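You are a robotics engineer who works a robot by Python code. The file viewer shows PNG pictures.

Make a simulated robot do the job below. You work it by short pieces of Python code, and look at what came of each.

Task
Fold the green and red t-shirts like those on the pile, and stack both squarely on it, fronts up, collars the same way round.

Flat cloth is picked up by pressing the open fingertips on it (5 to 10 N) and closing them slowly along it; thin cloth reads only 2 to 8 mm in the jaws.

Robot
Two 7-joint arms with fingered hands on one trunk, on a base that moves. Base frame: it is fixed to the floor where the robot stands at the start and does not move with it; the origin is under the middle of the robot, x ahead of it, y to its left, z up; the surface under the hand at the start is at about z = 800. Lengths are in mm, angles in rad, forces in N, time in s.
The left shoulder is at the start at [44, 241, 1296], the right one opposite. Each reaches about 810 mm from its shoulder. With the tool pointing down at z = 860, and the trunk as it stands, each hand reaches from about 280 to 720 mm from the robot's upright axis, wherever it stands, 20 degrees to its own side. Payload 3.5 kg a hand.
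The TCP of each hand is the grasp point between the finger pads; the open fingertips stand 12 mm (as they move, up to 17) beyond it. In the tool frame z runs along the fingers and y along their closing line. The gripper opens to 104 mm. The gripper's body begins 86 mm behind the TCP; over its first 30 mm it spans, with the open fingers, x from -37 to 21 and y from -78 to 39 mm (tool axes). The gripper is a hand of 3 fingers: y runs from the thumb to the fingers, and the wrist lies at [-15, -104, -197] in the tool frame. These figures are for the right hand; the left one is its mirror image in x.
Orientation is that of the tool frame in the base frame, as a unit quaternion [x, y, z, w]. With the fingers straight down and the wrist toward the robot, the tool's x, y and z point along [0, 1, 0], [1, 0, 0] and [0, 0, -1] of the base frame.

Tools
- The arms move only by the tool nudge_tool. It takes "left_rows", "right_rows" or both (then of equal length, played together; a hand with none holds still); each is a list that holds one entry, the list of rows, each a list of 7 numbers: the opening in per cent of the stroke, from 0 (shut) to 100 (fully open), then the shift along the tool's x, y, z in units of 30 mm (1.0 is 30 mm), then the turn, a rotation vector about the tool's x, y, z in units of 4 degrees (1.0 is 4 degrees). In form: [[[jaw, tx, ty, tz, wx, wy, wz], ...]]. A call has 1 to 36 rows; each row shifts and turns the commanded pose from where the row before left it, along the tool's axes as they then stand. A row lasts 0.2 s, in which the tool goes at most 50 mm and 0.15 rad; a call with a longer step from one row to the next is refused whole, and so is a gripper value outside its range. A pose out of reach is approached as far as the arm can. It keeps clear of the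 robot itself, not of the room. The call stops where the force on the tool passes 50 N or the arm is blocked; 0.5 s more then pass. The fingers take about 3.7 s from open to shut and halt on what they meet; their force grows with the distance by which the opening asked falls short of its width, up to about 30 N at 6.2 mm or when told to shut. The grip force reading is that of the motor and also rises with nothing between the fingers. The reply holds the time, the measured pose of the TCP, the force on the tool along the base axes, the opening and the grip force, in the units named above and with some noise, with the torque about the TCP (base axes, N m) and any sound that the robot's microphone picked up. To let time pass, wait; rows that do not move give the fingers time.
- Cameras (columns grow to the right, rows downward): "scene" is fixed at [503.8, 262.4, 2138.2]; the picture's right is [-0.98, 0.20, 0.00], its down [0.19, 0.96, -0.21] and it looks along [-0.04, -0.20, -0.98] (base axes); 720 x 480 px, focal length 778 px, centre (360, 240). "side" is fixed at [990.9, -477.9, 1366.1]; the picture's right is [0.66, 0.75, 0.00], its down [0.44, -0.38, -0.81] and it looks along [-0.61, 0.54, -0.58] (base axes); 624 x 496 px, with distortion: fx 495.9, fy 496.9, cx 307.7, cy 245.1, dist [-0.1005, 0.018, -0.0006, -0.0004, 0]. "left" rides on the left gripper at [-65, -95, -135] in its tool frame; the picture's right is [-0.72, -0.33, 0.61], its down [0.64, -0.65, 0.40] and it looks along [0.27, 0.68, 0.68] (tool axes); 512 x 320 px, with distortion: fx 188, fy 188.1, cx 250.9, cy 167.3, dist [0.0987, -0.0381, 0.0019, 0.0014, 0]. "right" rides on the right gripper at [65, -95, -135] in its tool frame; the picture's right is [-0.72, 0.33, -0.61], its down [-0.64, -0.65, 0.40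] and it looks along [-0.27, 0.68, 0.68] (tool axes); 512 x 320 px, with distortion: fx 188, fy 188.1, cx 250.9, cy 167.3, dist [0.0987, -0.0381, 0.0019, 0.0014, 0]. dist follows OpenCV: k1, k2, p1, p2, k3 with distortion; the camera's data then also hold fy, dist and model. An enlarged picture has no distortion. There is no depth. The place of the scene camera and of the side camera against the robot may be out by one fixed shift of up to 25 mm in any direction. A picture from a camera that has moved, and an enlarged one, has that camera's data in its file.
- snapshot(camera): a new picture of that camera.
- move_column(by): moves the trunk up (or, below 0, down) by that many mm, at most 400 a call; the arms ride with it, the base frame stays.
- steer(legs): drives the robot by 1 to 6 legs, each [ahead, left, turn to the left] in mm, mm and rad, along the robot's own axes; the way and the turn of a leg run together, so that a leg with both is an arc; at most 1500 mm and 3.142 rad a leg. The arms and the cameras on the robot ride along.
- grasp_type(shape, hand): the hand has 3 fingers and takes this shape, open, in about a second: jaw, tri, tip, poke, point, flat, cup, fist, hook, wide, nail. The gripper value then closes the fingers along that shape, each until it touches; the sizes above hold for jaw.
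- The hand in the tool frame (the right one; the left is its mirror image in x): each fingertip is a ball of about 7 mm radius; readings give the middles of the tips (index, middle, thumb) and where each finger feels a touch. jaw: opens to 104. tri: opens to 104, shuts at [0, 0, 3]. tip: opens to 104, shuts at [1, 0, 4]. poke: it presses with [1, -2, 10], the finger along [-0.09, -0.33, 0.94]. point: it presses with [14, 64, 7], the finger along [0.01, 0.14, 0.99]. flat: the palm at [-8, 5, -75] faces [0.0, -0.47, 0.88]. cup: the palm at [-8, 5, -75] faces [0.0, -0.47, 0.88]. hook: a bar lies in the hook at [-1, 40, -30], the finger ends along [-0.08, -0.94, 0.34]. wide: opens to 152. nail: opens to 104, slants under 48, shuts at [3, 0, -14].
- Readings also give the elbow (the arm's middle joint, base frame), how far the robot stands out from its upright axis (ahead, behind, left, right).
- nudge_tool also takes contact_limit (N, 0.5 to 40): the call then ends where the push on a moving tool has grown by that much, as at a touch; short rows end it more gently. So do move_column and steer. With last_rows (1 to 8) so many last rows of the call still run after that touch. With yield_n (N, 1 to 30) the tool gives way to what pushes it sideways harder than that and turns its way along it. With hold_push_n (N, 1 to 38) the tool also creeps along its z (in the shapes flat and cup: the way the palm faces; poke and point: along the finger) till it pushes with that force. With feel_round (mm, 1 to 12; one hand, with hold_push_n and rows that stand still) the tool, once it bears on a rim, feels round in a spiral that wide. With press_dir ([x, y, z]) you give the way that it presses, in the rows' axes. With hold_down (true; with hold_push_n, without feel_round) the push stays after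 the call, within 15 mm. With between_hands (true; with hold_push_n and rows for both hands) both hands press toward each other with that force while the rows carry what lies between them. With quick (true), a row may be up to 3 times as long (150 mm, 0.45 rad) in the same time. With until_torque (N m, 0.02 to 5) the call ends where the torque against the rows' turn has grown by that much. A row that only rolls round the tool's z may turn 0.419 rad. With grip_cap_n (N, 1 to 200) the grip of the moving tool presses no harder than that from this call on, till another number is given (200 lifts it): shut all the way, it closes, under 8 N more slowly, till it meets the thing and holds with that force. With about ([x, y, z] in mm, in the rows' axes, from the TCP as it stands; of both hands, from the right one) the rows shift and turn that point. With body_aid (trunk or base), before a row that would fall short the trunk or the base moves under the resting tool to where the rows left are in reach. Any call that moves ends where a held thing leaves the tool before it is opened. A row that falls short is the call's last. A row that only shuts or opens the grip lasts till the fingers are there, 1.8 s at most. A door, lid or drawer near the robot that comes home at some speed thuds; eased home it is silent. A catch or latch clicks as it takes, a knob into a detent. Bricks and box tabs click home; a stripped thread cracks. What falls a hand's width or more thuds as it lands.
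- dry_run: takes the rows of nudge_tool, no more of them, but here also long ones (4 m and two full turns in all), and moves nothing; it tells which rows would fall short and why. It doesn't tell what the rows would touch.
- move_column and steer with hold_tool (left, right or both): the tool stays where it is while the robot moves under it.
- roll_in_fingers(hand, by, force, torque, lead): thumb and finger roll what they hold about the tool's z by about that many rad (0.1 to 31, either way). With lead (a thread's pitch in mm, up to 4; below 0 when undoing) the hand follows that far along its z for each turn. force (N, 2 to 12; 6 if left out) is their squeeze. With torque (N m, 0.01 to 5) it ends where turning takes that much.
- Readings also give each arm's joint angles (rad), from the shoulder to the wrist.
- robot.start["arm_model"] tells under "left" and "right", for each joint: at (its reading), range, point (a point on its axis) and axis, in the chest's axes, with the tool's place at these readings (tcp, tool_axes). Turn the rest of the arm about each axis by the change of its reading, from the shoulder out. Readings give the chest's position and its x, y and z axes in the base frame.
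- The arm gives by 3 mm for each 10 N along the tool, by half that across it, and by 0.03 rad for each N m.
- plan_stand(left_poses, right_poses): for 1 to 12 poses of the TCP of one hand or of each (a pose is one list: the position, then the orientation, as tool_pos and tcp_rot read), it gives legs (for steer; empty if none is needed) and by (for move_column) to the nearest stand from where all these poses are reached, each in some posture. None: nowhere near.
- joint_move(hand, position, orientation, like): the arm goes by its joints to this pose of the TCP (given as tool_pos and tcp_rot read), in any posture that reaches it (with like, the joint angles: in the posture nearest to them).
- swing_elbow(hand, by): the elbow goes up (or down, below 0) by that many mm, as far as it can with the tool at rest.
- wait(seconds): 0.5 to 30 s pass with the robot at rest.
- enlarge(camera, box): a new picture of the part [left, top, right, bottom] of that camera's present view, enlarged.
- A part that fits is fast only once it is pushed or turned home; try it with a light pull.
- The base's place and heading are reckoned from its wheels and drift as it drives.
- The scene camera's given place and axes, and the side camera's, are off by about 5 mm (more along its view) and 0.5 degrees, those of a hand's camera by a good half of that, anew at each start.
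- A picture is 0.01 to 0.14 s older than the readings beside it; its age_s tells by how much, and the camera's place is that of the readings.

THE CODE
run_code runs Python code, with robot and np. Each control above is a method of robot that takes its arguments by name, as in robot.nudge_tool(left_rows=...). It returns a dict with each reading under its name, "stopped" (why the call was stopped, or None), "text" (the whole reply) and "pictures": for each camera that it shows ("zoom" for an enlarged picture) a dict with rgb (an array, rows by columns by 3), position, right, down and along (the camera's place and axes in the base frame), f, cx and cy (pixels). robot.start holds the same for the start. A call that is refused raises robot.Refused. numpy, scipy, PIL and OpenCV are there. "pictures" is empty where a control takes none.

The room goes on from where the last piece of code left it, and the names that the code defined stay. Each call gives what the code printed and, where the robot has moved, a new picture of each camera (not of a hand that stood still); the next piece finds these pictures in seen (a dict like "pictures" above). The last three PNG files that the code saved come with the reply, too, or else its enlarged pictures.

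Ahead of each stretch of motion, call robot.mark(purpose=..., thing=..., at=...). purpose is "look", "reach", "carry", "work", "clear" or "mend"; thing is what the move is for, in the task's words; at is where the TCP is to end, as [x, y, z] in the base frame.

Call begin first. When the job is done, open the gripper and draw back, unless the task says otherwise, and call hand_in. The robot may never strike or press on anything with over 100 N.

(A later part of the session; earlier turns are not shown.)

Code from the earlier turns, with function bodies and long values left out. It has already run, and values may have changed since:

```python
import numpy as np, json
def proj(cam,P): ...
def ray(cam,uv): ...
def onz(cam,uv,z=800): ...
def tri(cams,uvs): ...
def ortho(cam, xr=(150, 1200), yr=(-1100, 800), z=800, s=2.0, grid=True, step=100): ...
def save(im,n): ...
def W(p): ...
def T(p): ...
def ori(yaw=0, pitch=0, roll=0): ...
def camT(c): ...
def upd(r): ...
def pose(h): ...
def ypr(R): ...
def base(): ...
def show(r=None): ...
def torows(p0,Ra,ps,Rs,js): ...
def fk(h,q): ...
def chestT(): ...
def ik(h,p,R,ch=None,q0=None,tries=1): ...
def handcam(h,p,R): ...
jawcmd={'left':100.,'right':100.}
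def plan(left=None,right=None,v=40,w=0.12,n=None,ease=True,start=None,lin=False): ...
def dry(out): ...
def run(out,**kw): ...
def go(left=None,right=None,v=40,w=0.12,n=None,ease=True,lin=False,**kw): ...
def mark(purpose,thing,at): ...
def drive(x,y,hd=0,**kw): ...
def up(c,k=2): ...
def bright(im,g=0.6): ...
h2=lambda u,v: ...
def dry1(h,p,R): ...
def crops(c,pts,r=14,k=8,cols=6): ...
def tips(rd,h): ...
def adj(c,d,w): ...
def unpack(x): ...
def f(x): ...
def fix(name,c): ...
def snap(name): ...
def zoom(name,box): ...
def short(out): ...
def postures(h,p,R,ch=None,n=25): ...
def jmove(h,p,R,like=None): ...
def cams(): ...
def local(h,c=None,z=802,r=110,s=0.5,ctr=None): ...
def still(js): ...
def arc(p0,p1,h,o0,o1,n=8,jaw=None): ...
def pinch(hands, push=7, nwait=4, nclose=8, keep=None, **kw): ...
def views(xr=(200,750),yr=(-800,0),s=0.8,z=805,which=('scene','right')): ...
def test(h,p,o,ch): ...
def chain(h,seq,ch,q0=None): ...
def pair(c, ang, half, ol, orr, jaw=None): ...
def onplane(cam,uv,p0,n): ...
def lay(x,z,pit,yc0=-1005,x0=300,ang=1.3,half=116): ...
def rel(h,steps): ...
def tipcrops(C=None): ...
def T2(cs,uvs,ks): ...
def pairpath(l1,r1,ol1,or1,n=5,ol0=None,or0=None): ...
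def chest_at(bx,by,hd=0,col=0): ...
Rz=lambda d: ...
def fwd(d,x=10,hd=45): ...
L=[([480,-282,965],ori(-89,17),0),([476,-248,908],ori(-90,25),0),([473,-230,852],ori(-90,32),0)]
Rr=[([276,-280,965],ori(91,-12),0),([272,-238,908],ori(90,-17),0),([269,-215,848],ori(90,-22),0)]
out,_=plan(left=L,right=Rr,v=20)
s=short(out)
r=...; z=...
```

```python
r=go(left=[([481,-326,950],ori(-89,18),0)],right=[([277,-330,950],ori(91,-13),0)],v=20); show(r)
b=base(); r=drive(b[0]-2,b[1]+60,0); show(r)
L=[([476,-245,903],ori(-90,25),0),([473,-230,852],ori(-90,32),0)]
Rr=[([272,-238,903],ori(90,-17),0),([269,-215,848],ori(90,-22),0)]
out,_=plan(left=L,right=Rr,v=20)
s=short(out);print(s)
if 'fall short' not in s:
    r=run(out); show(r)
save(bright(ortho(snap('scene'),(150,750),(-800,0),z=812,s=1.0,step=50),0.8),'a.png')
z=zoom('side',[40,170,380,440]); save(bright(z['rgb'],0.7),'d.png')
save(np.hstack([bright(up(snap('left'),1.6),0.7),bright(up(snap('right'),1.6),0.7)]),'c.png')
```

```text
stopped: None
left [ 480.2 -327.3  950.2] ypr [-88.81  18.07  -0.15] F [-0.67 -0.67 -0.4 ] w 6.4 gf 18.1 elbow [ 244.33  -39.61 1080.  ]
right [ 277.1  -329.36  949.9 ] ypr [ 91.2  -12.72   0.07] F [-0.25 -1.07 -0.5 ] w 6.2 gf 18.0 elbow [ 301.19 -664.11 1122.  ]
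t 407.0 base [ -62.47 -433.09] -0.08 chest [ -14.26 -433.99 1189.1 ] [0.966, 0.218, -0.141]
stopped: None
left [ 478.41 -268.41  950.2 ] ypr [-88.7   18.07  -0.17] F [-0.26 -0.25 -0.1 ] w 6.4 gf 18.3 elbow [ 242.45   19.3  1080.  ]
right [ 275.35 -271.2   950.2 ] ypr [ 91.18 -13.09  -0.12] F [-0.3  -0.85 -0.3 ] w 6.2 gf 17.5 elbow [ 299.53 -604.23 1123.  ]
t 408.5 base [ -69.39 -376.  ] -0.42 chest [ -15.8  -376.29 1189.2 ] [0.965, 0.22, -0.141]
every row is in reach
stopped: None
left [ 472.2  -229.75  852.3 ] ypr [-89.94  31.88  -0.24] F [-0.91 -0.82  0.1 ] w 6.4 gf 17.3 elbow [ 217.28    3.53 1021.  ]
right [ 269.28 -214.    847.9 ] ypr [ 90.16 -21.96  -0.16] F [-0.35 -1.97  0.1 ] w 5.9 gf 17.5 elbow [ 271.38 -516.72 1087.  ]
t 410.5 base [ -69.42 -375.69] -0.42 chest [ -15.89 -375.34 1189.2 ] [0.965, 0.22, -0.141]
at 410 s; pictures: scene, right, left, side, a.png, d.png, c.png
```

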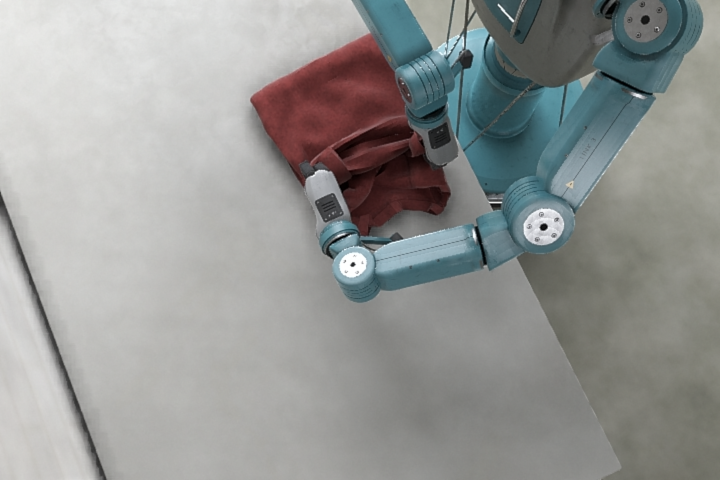

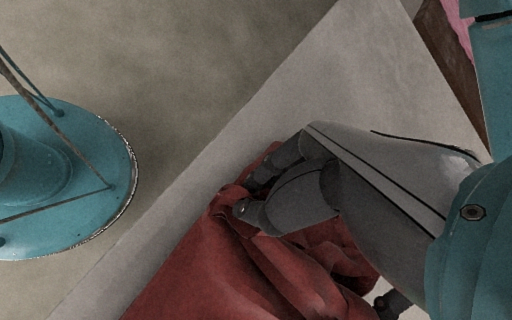

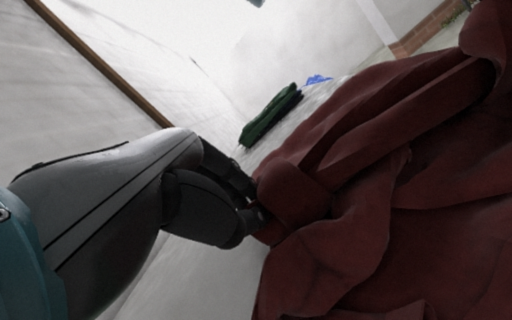

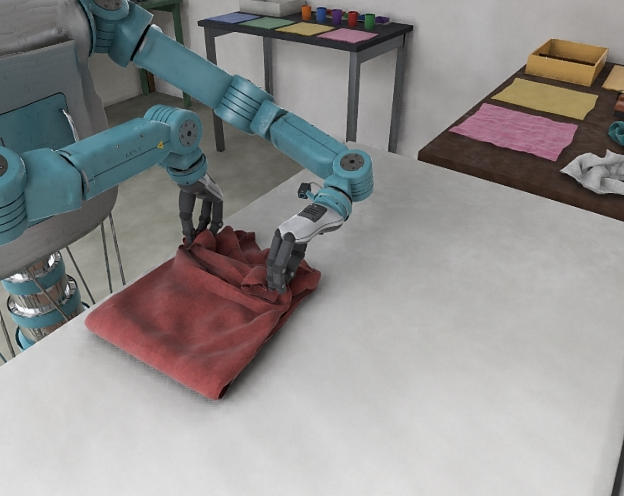

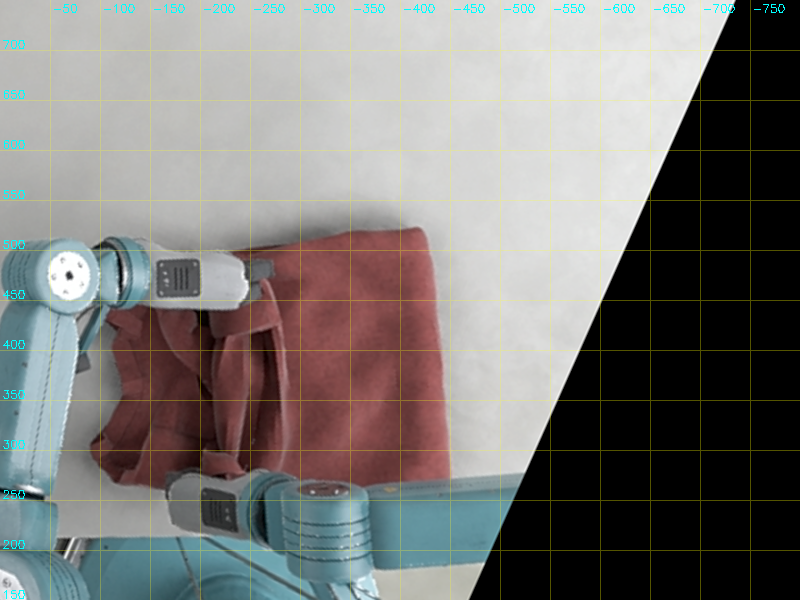

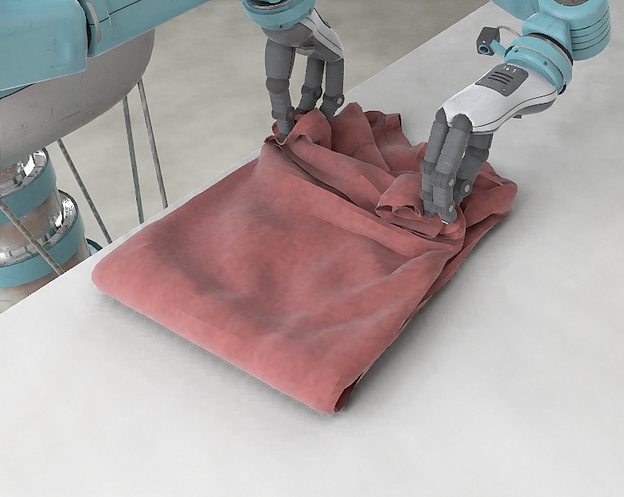

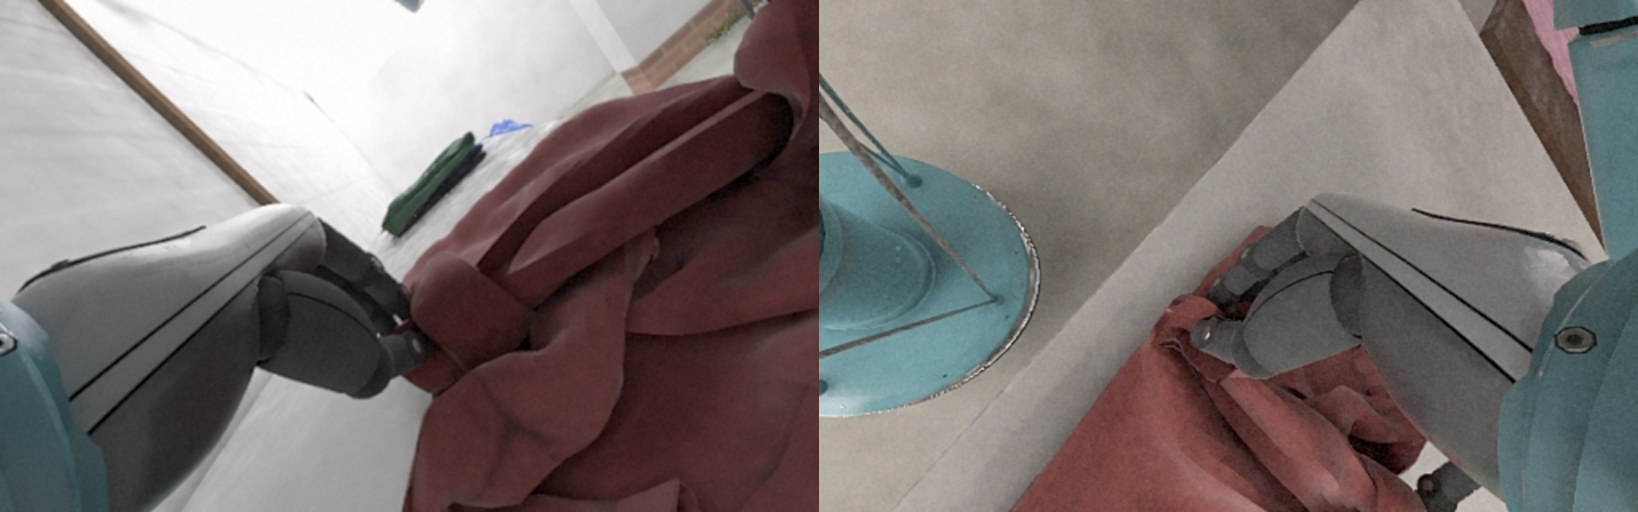

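```python
out,_=plan(left=[([474,-248,858],ori(-90,32),0),([475,-262,850],ori(-90,32),0)],right=[([269,-210,845],ori(90,-22),0),([269,-206,838],ori(90,-22),0)],v=8)
s=short(out);print(s)
if 'fall short' not in s:
    r=run(out); show(r)
save(bright(ortho(snap('scene'),(150,750),(-800,0),z=812,s=1.0,step=50),0.8),'a.png')
z=zoom('side',[40,170,380,440]); save(bright(z['rgb'],0.7),'d.png')
```

```text
every row is in reach
stopped: None
left [ 475.69 -261.94  849.8 ] ypr [-90.3   32.26   0.18] F [-1.45 -0.49 -0.4 ] w 6.4 gf 17.6 elbow [ 223.6    -9.21 1019.  ]
right [ 268.58 -206.35  838.1 ] ypr [ 89.97 -22.16   0.07] F [ 1.11 -3.23  0.4 ] w 5.9 gf 17.4 elbow [ 266.34 -507.36 1082.  ]
t 412.4 base [ -69.42 -375.69] -0.42 chest [ -15.74 -375.58 1188.8 ] [0.965, 0.22, -0.142]
at 413 s; pictures: scene, right, left, side, a.png, d.png
```

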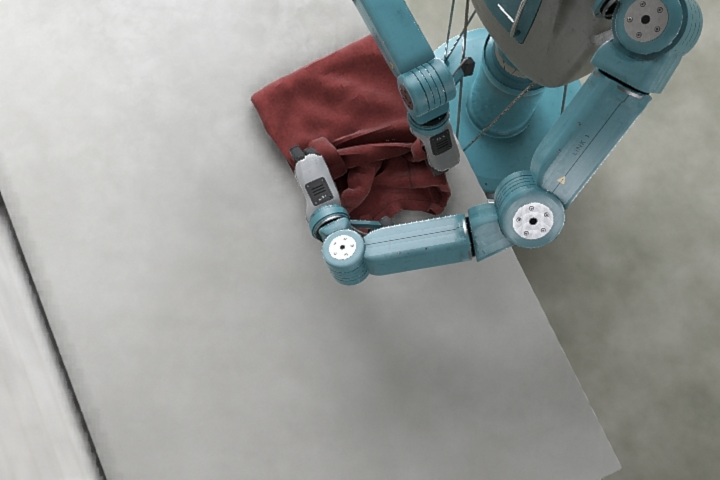

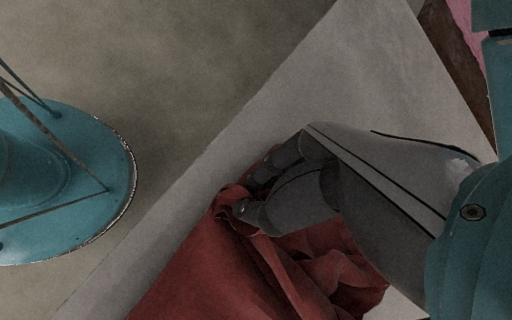

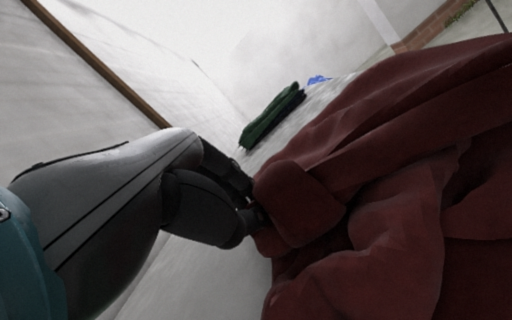

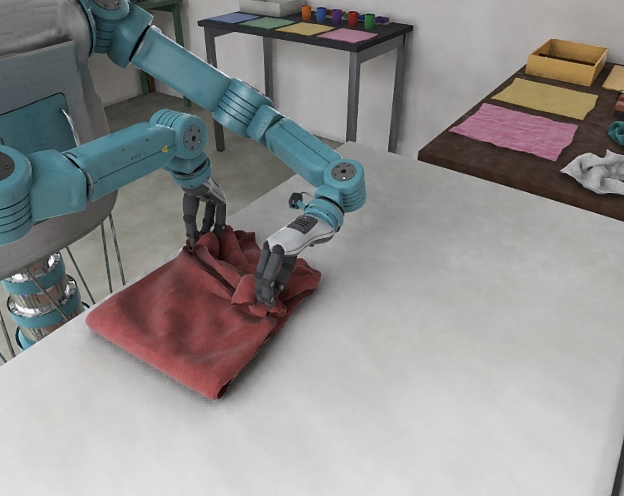

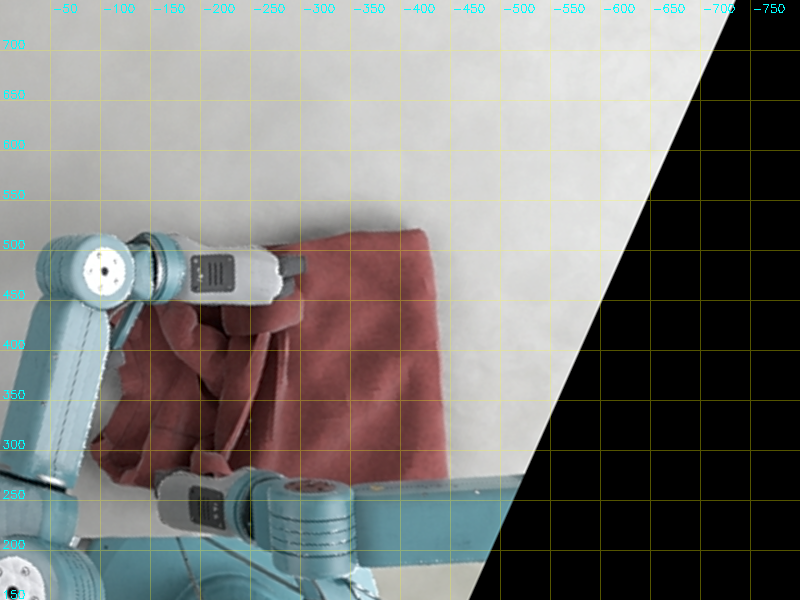

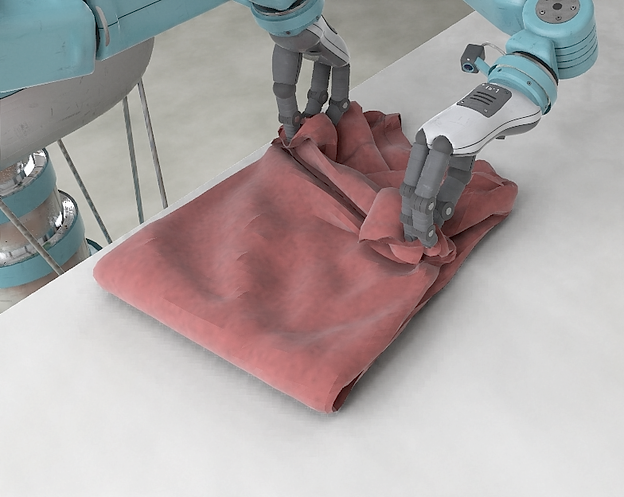

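```python
r=go(left=[([474,-234,843],ori(-90,32),0)],right=[([269,-206,837],ori(90,-22),0)],n=4); show(r)
mark('clear','red t-shirt hem',[478,-215,930])
out,_=plan(left=rel('left',[([0,0,0],7,16),([0,0,1],13,32)]),right=rel('right',[([0,0,0],-6,16),([0,0,1],-12,32)]),n=7,ease=False)
r=run(out); show(r)
z=zoom('side',[100,170,380,400]); save(bright(z['rgb'],0.7),'d.png')
save(np.hstack([bright(up(snap('left'),1.6),0.7),bright(up(snap('right'),1.6),0.7)]),'c.png')
```

```text
stopped: None
left [ 473.6  -233.45  843.1 ] ypr [-89.67  31.8    0.05] F [-0.71 -0.86 -0.1 ] w 6.4 gf 18.3 elbow [ 218.56    0.16 1020.  ]
right [ 268.7  -206.68  837.1 ] ypr [ 89.97 -22.05   0.05] F [ 0.01 -3.08  0.5 ] w 5.9 gf 18.2 elbow [ 266.34 -507.36 1081.  ]
t 414.1 base [ -69.44 -375.79] -0.42 chest [ -15.84 -375.56 1188.8 ] [0.965, 0.22, -0.141]
stopped: None
left [ 474.06 -244.43  850.4 ] ypr [-89.62  32.01  -0.11] F [-0.91 -0.41 -0.7 ] w 33.4 gf 0.0 elbow [ 218.56    0.16 1020.  ]
right [ 269.27 -217.18  842.4 ] ypr [ 89.86 -22.02   0.15] F [ 0.47 -1.54 -0.5 ] w 32.8 gf 0.1 elbow [ 271.91 -518.9  1083.  ]
t 415.9 base [ -69.42 -375.69] -0.42 chest [ -15.74 -375.58 1188.8 ] [0.965, 0.22, -0.142]
at 416 s; pictures: scene, right, left, side, d.png, c.png
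```

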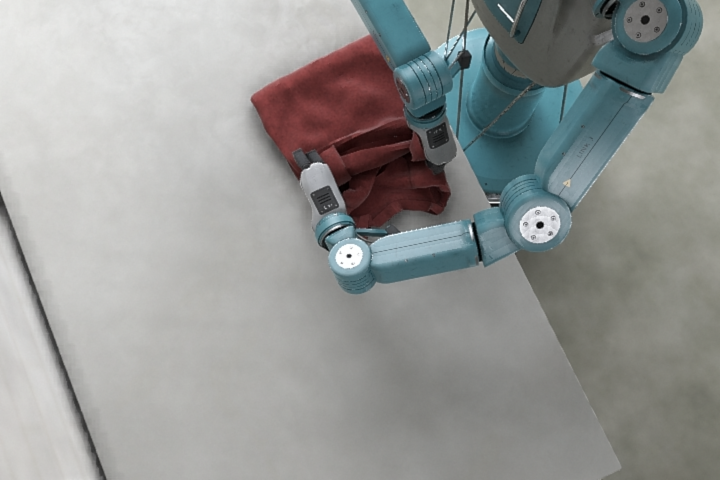

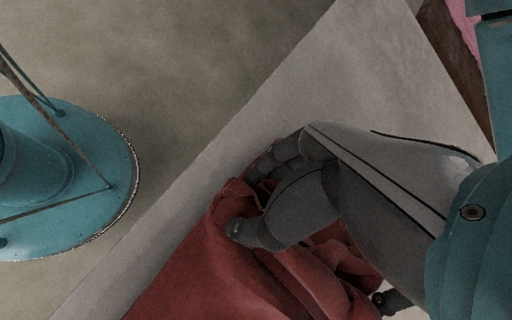

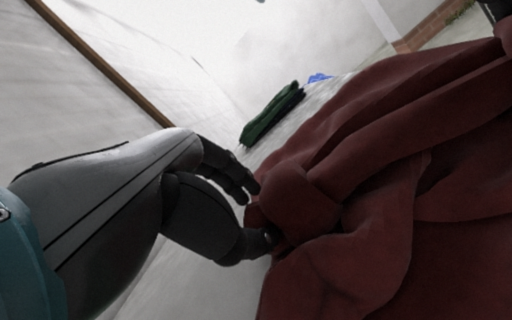

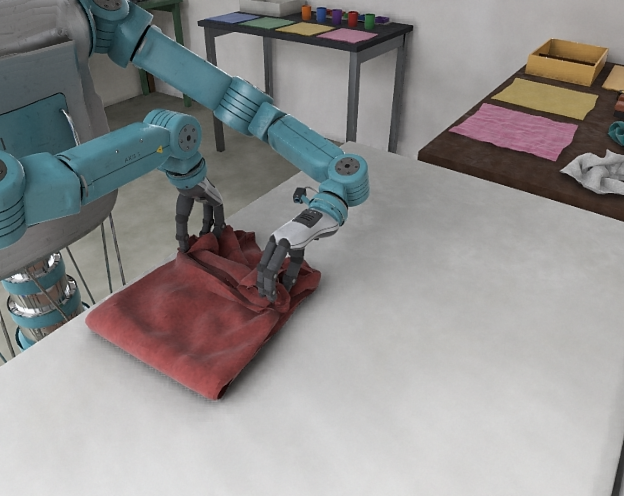

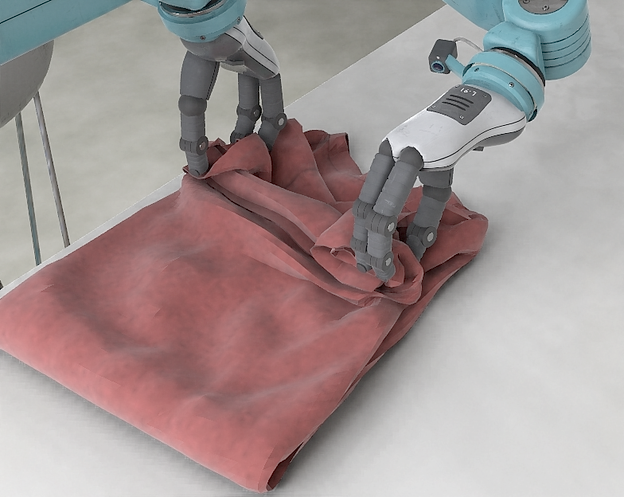

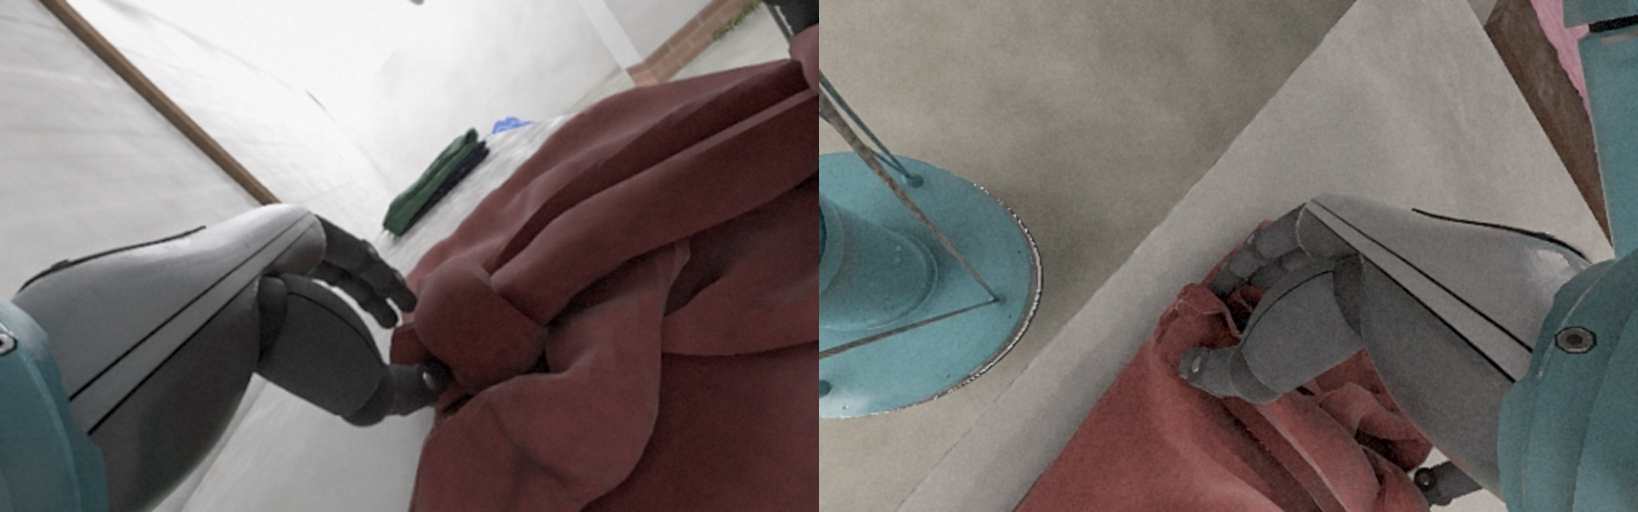

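```python
out,_=plan(left=[([475,-226,880],ori(-90,31),38),([478,-218,900],ori(-86,26),42)],right=[([270,-205,875],ori(90,-21),38),([274,-210,898],ori(86,-17),42)],v=20)
s=short(out);print(s)
r=run(out); show(r)
mark('reach','folded red t-shirt, fold-end corners',[487,-412,815])
r=upd(robot.move_column(by=95)); show(r)
save(bright(ortho(snap('scene'),(150,750),(-800,0),z=812,s=1.0,step=50),0.8),'a.png')
z=zoom('side',[60,190,360,430]); save(bright(z['rgb'],0.7),'d.png')
L=[([490,-222,975],ori(-64,8),44),([497,-231,940],ori(-42,-4),44)]
Rr=[([305,-330,985],ori(25,-8),44),([358,-403,940],ori(-32,-4),44)]
out,_=plan(left=L,right=Rr,v=35,w=0.135)
print(len(out['left']),short(out))
```

```text
every row is in reach
stopped: None
left [ 477.31 -218.2   900.1 ] ypr [-86.    26.14  -0.15] F [-0.43 -0.52 -0.8 ] w 43.7 gf 0.0 elbow [ 210.57   36.87 1046.  ]
right [ 273.66 -209.67  898.  ] ypr [ 85.99 -16.86  -0.19] F [ 0.59 -1.88 -0.6 ] w 43.7 gf 0.1 elbow [ 284.07 -532.97 1106.  ]
t 420.9 base [ -69.42 -375.69] -0.42 chest [ -15.81 -375.46 1189.1 ] [0.965, 0.22, -0.141]
stopped: None
left [ 477.74 -218.09  994.  ] ypr [-86.2   25.85   0.18] F [-0.47 -0.71  0.  ] w 43.8 gf 0.1 elbow [ 200.61  -24.45 1108.  ]
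right [ 274.23 -210.31  992.4 ] ypr [ 86.13 -16.96  -0.04] F [-0.24 -1.48 -1.  ] w 43.8 gf 0.1 elbow [ 239.01 -523.66 1156.  ]
t 422.7 base [ -69.42 -375.69] -0.42 chest [ -39.69 -375.32 1284.3 ] [0.972, 0.222, -0.074]
18 every row is in reach
at 423 s; pictures: scene, right, left, side, a.png, d.png
```

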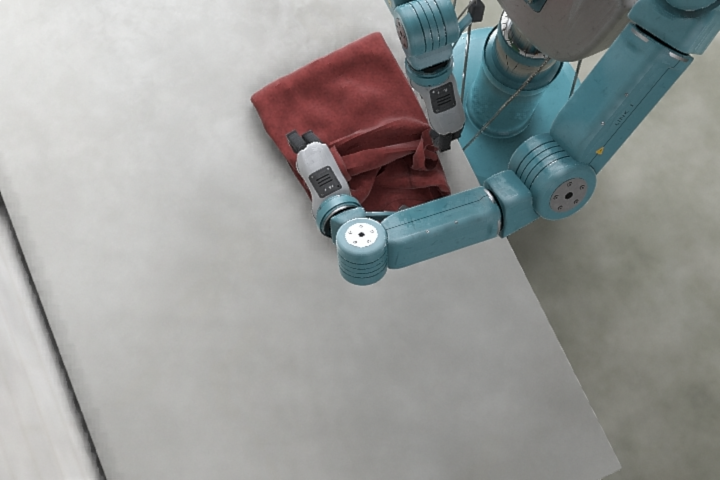

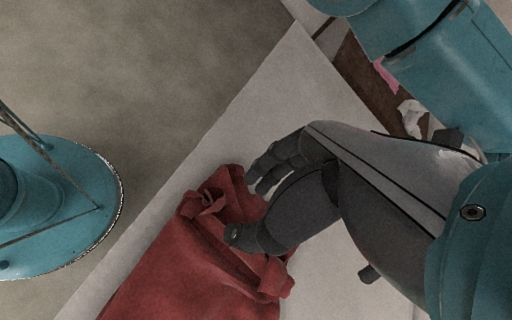

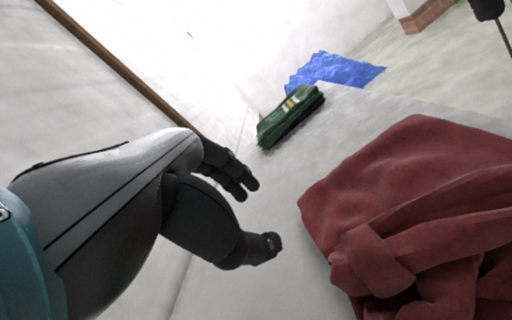

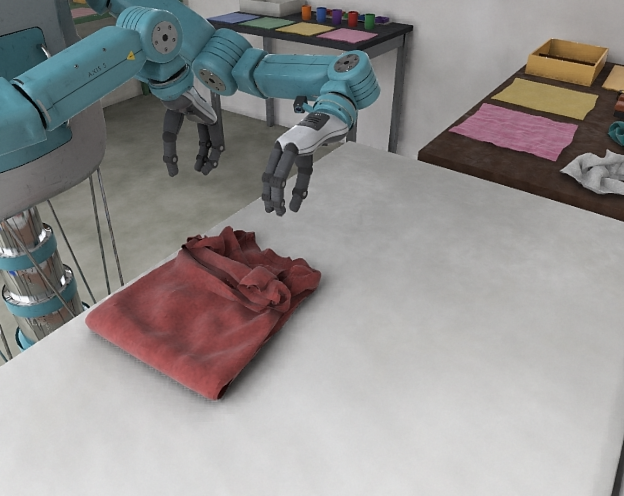

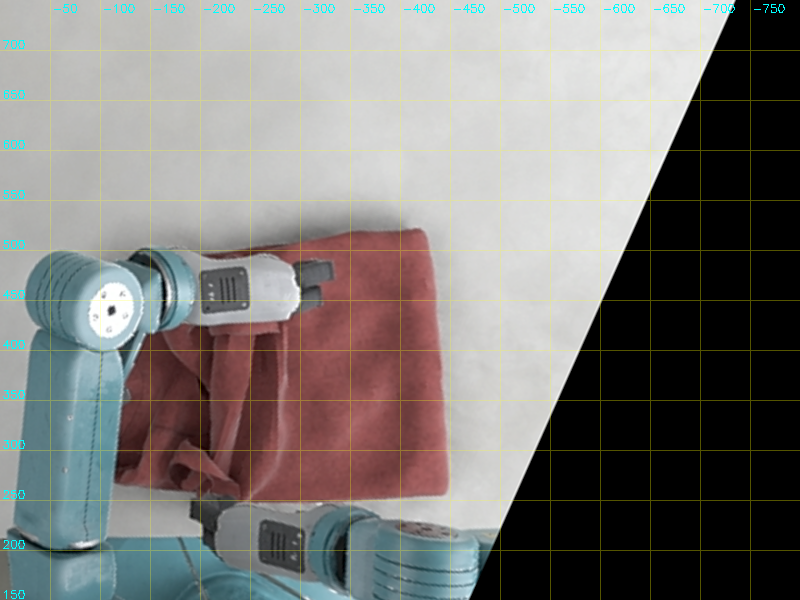

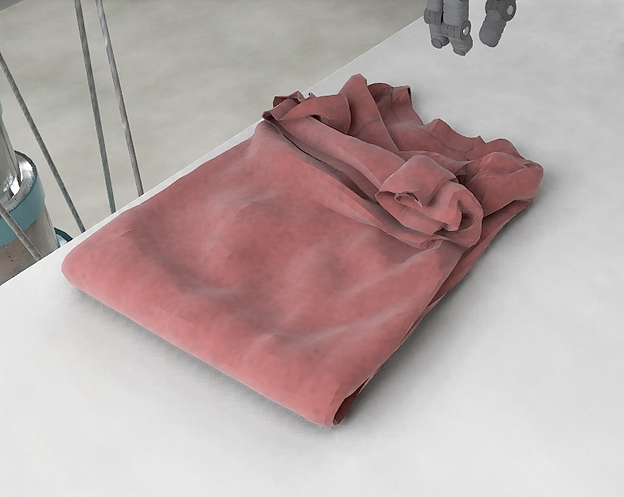

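```python
show(); print(jawcmd)
save(bright(ortho(snap('scene'),(150,750),(-800,0),z=812,s=1.0,step=50),0.8),'a.png')
save(np.hstack([bright(up(snap('left'),1.6),0.7),bright(up(snap('right'),1.6),0.7)]),'c.png')
```

```text
left [ 477.74 -218.09  994.  ] ypr [-86.2   25.85   0.18] F [-0.47 -0.71  0.  ] w 43.8 gf 0.1 elbow [ 200.61  -24.45 1108.  ]
right [ 274.23 -210.31  992.4 ] ypr [ 86.13 -16.96  -0.04] F [-0.24 -1.48 -1.  ] w 43.8 gf 0.1 elbow [ 239.01 -523.66 1156.  ]
t 422.7 base [ -69.42 -375.69] -0.42 chest [ -39.69 -375.32 1284.3 ] [0.972, 0.222, -0.074]
{'left': 42.0, 'right': 42.0}
at 423 s; pictures: a.png, c.png
```

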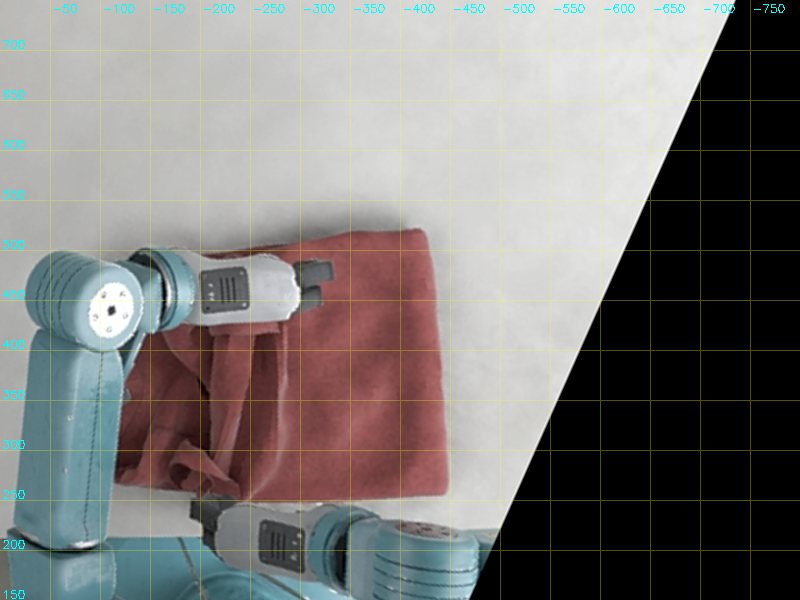

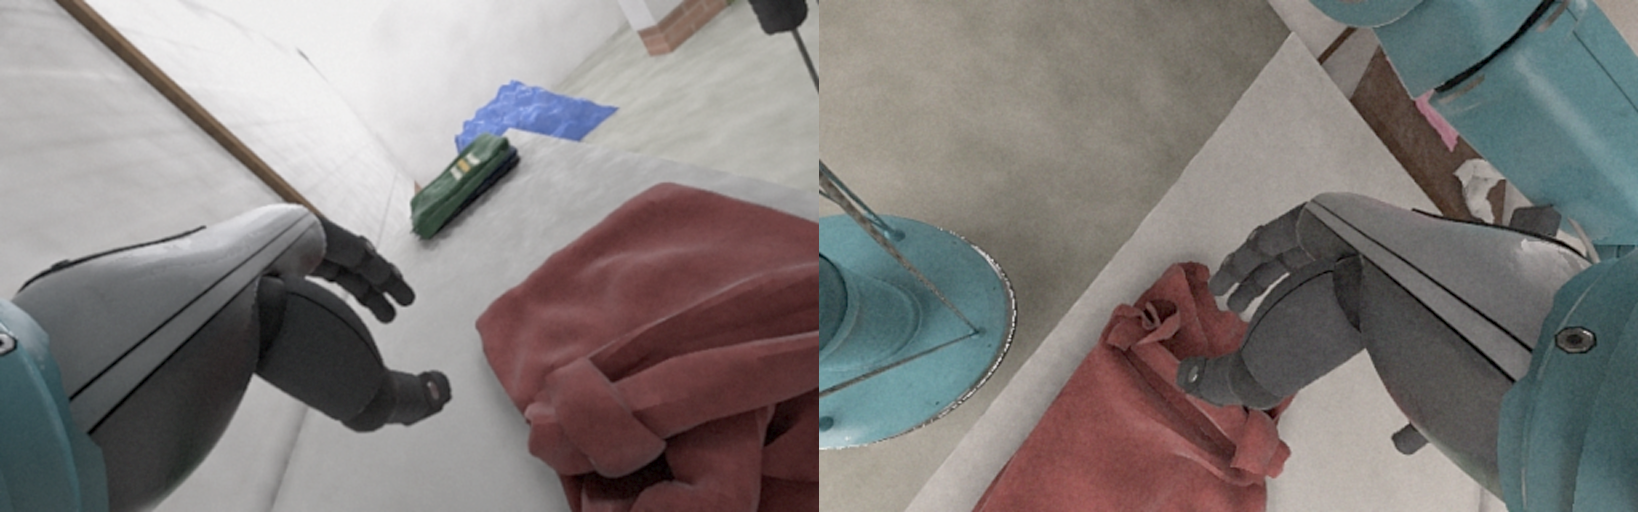

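```python
L=[([490,-222,975],ori(-64,8),44),([497,-231,940],ori(-42,-4),44)]
Rr=[([305,-330,985],ori(25,-8),44),([358,-403,940],ori(-32,-4),44)]
out,ps=plan(left=L,right=Rr,v=35,w=0.135)
def keypts(h,p,R):
    s=-1 if h=='left' else 1
    return np.array([p+R@np.array(a,float) for a in [(s*65,-95,-135),(s*-15,-104,-197),(0,0,0),(0,0,-70),(0,-50,-130)]])
def clear(ps):
    return [round(float(np.linalg.norm(keypts('left',a,A)[:,None]-keypts('right',b,B)[None],axis=2).min())) for a,A,b,B in zip(ps['left'][0],ps['left'][1],ps['right'][0],ps['right'][1])]
c=clear(ps);print(c)
s=short(out);print(s)
if min(c)>85 and 'fall short' not in s:
    mark('reach','folded red t-shirt, fold-end corners',[487,-412,815])
    r=run(out); show(r)
    if not r['stopped']:
        r=drive(-12,-112,-45); show(r)
        sc=snap('scene');cl=snap('left');cr=snap('right')
        save(np.hstack([bright(ortho(c_,(200,580),(-520,-200),z=808,s=0.7,step=50),0.7) for c_ in (sc,cl,cr)]),'a.png')
```

```text
[171, 173, 176, 179, 182, 185, 188, 191, 193, 195, 197, 196, 179, 162, 144, 126, 113, 107]
every row is in reach
stopped: None
left [ 496.75 -231.38  941.4 ] ypr [-42.1   -4.13  -0.24] F [ 0.22  0.05 -0.1 ] w 45.8 gf 0.0 elbow [ 194.78  -36.45 1093.  ]
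right [ 357.43 -403.18  940.3 ] ypr [-31.98  -4.01  -0.1 ] F [-0.29  0.07 -0.6 ] w 46.2 gf 0.0 elbow [ 247.73 -646.72 1146.  ]
t 426.9 base [ -69.42 -375.69] -0.42 chest [ -40.22 -375.41 1284.  ] [0.972, 0.222, -0.074]
stopped: None
left [ 486.86 -410.09  941.5 ] ypr [-87.17  -4.08  -0.25] F [0.07 0.29 0.1 ] w 45.8 gf 0.1 elbow [ 412.32  -58.64 1093.  ]
right [ 266.57 -432.11  940.3 ] ypr [-76.9   -4.03  -0.13] F [-0.63 -0.06 -0.2 ] w 46.2 gf 0.1 elbow [  17.6  -527.27 1146.  ]
t 429.6 base [ -10.68 -110.1 ] -45.29 chest [   5.68 -131.39 1284.  ] [0.843, -0.532, -0.073]
at 430 s; pictures: scene, right, left, side, a.png
```

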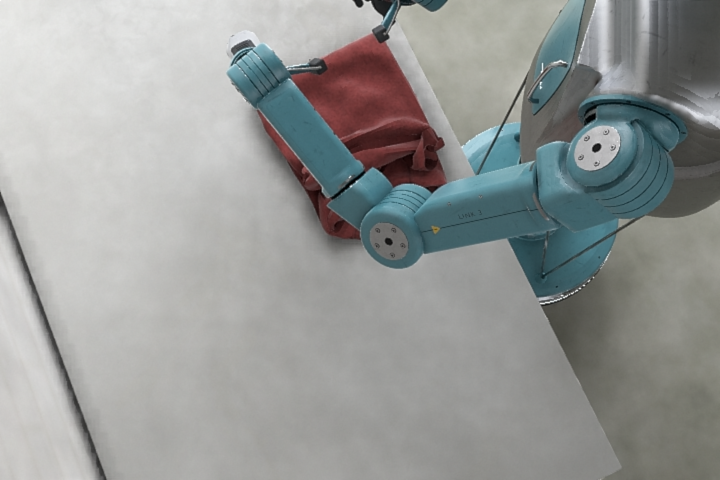

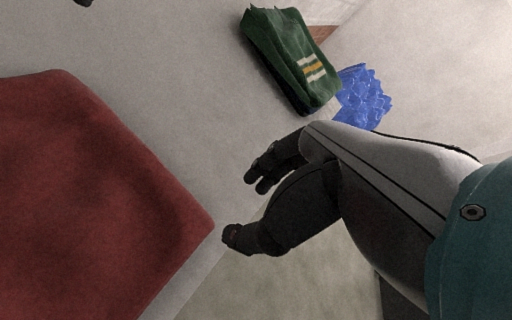

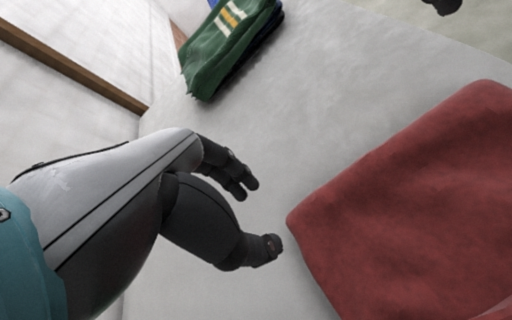

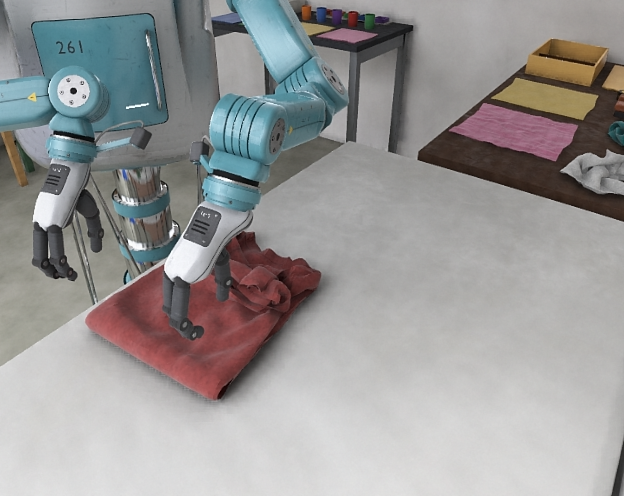

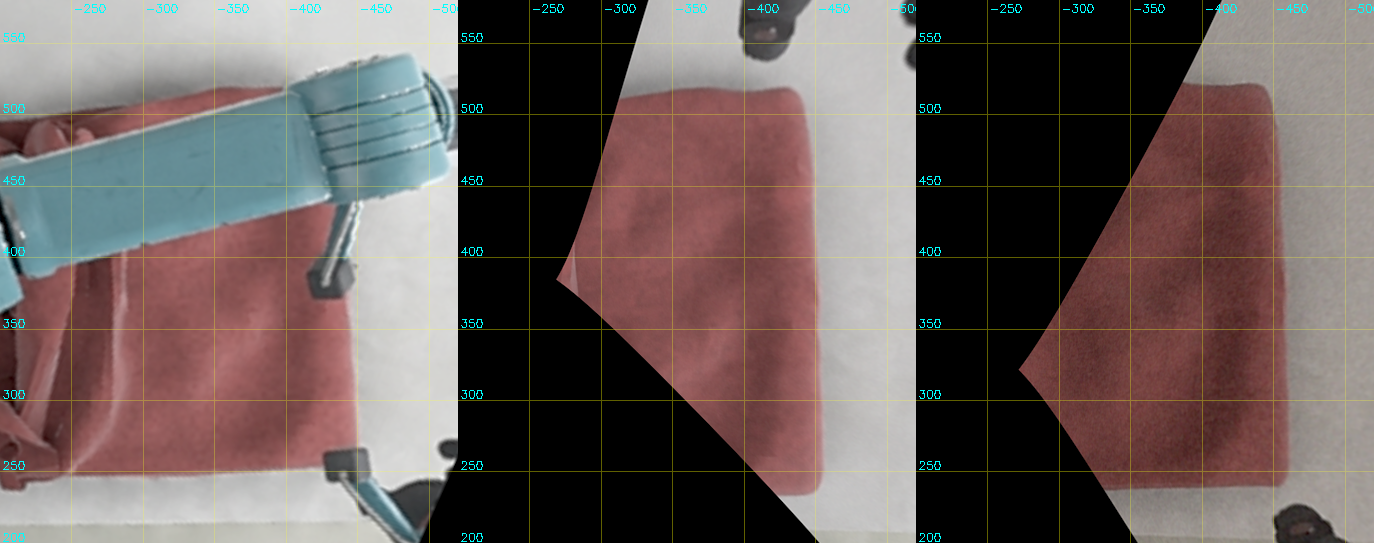

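```python
out,ps=plan(left=[([489,-419,865],ori(-88,-6),44),([489,-420,826],ori(-88,-6),44)],right=[([267,-434,865],ori(-78,-6),44),([267,-435,826],ori(-78,-6),44)],v=25)
s=short(out);print(s,clear(ps))
if 'fall short' not in s:
    r=run(out); show(r)
    save(np.hstack([local('left',z=810,r=80,ctr=[489,-420]),local('right',z=810,r=80,ctr=[267,-435])]),'a.png')
    z=zoom('side',[40,230,300,440]); save(bright(z['rgb'],0.7),'d.png')
```

```text
every row is in reach [108, 108, 108, 108, 107, 107, 107]
stopped: None
left [ 488.44 -419.78  826.3 ] ypr [-88.18  -6.02  -0.03] F [ 0.36  0.23 -0.1 ] w 45.8 gf 0.1 elbow [ 382.53  -85.66 1076.  ]
right [ 267.37 -434.86  825.7 ] ypr [-78.14  -5.8    0.33] F [ 0.07  0.29 -1.1 ] w 46.3 gf 0.1 elbow [   5.2  -500.83 1101.  ]
t 431.4 base [ -10.41 -109.85] -45.29 chest [   5.9  -131.34 1284.  ] [0.843, -0.533, -0.073]
at 432 s; pictures: scene, right, left, side, a.png, d.png
```

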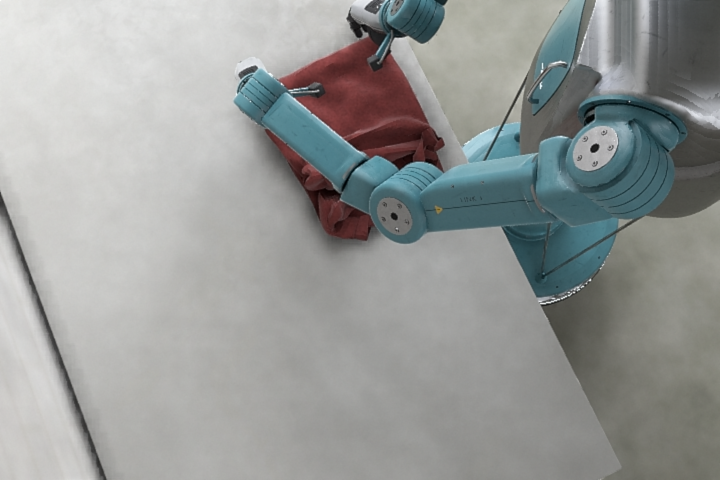

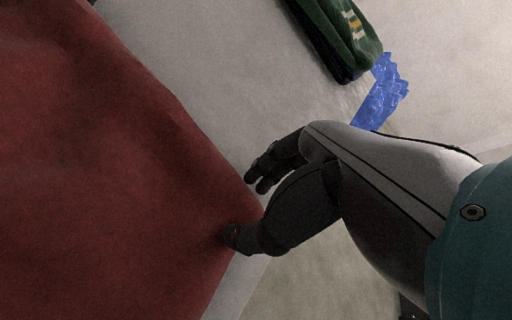

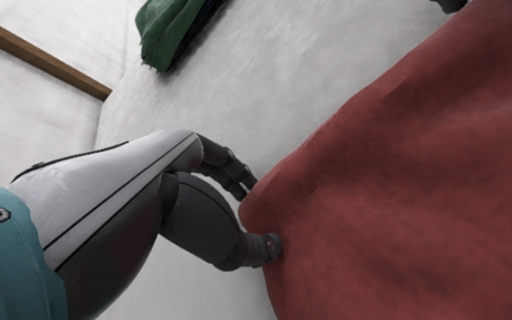

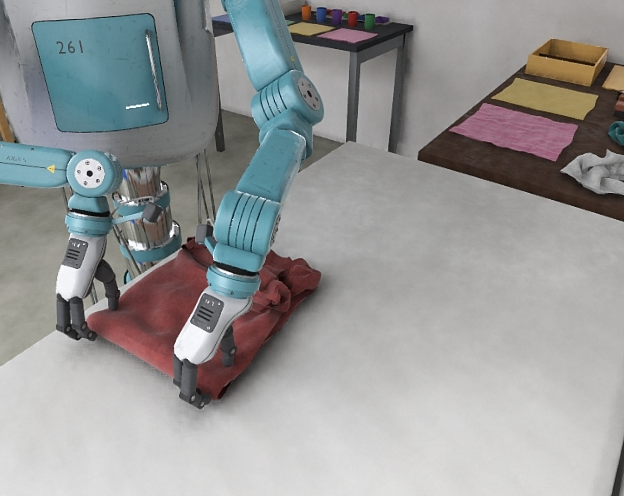

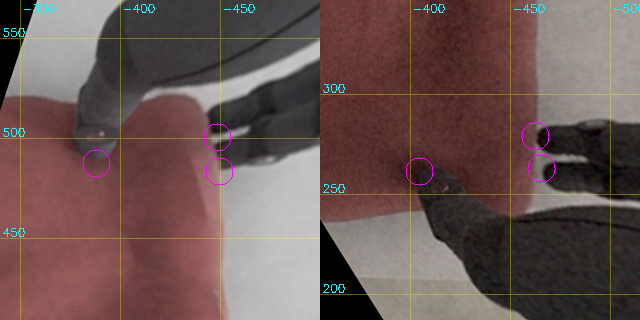

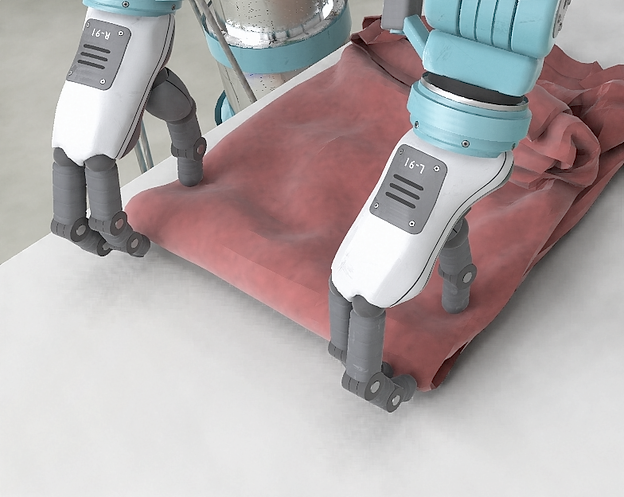

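```python
mark('work','folded red t-shirt: pinch the fold edge',[488,-410,815])
r=pinch(['left','right'],push=7,nwait=6,keep={'left':-0.5,'right':-0.5},grip_cap_n=20)
z=zoom('side',[40,230,300,440]); save(bright(z['rgb'],0.7),'d.png')
save(np.hstack([bright(up(snap('left'),1.6),0.7),bright(up(snap('right'),1.6),0.7)]),'c.png')
```

```text
stopped: None
left [ 488.87 -419.68  815.  ] ypr [-88.18  -6.02  -0.03] F [ 0.21 -0.87  4.8 ] w 45.7 gf 0.1 elbow [ 379.46  -90.09 1075.  ]
right [ 267.96 -433.66  814.8 ] ypr [-78.14  -5.91   0.36] F [ 0.43 -0.82  6.4 ] w 46.6 gf 0.1 elbow [   5.12 -496.71 1096.  ]
t 433.5 base [ -10.41 -109.85] -45.29 chest [   5.26 -130.99 1284.1 ] [0.843, -0.533, -0.073]
stopped: None
left [ 487.88 -408.78  815.6 ] ypr [-88.07  -6.13  -0.01] F [-1.96  0.86  7.1 ] w 4.6 gf 20.1 elbow [ 381.17  -78.17 1071.  ]
right [ 265.66 -422.66  815.9 ] ypr [-78.02  -6.     0.5 ] F [ 0.51 -0.01  6.7 ] w 5.3 gf 20.4 elbow [   6.01 -492.81 1094.  ]
t 436.1 base [ -10.51 -109.83] -45.29 chest [   4.88 -130.39 1284.1 ] [0.843, -0.532, -0.072]
at 436 s; pictures: scene, right, left, side, d.png, c.png
```

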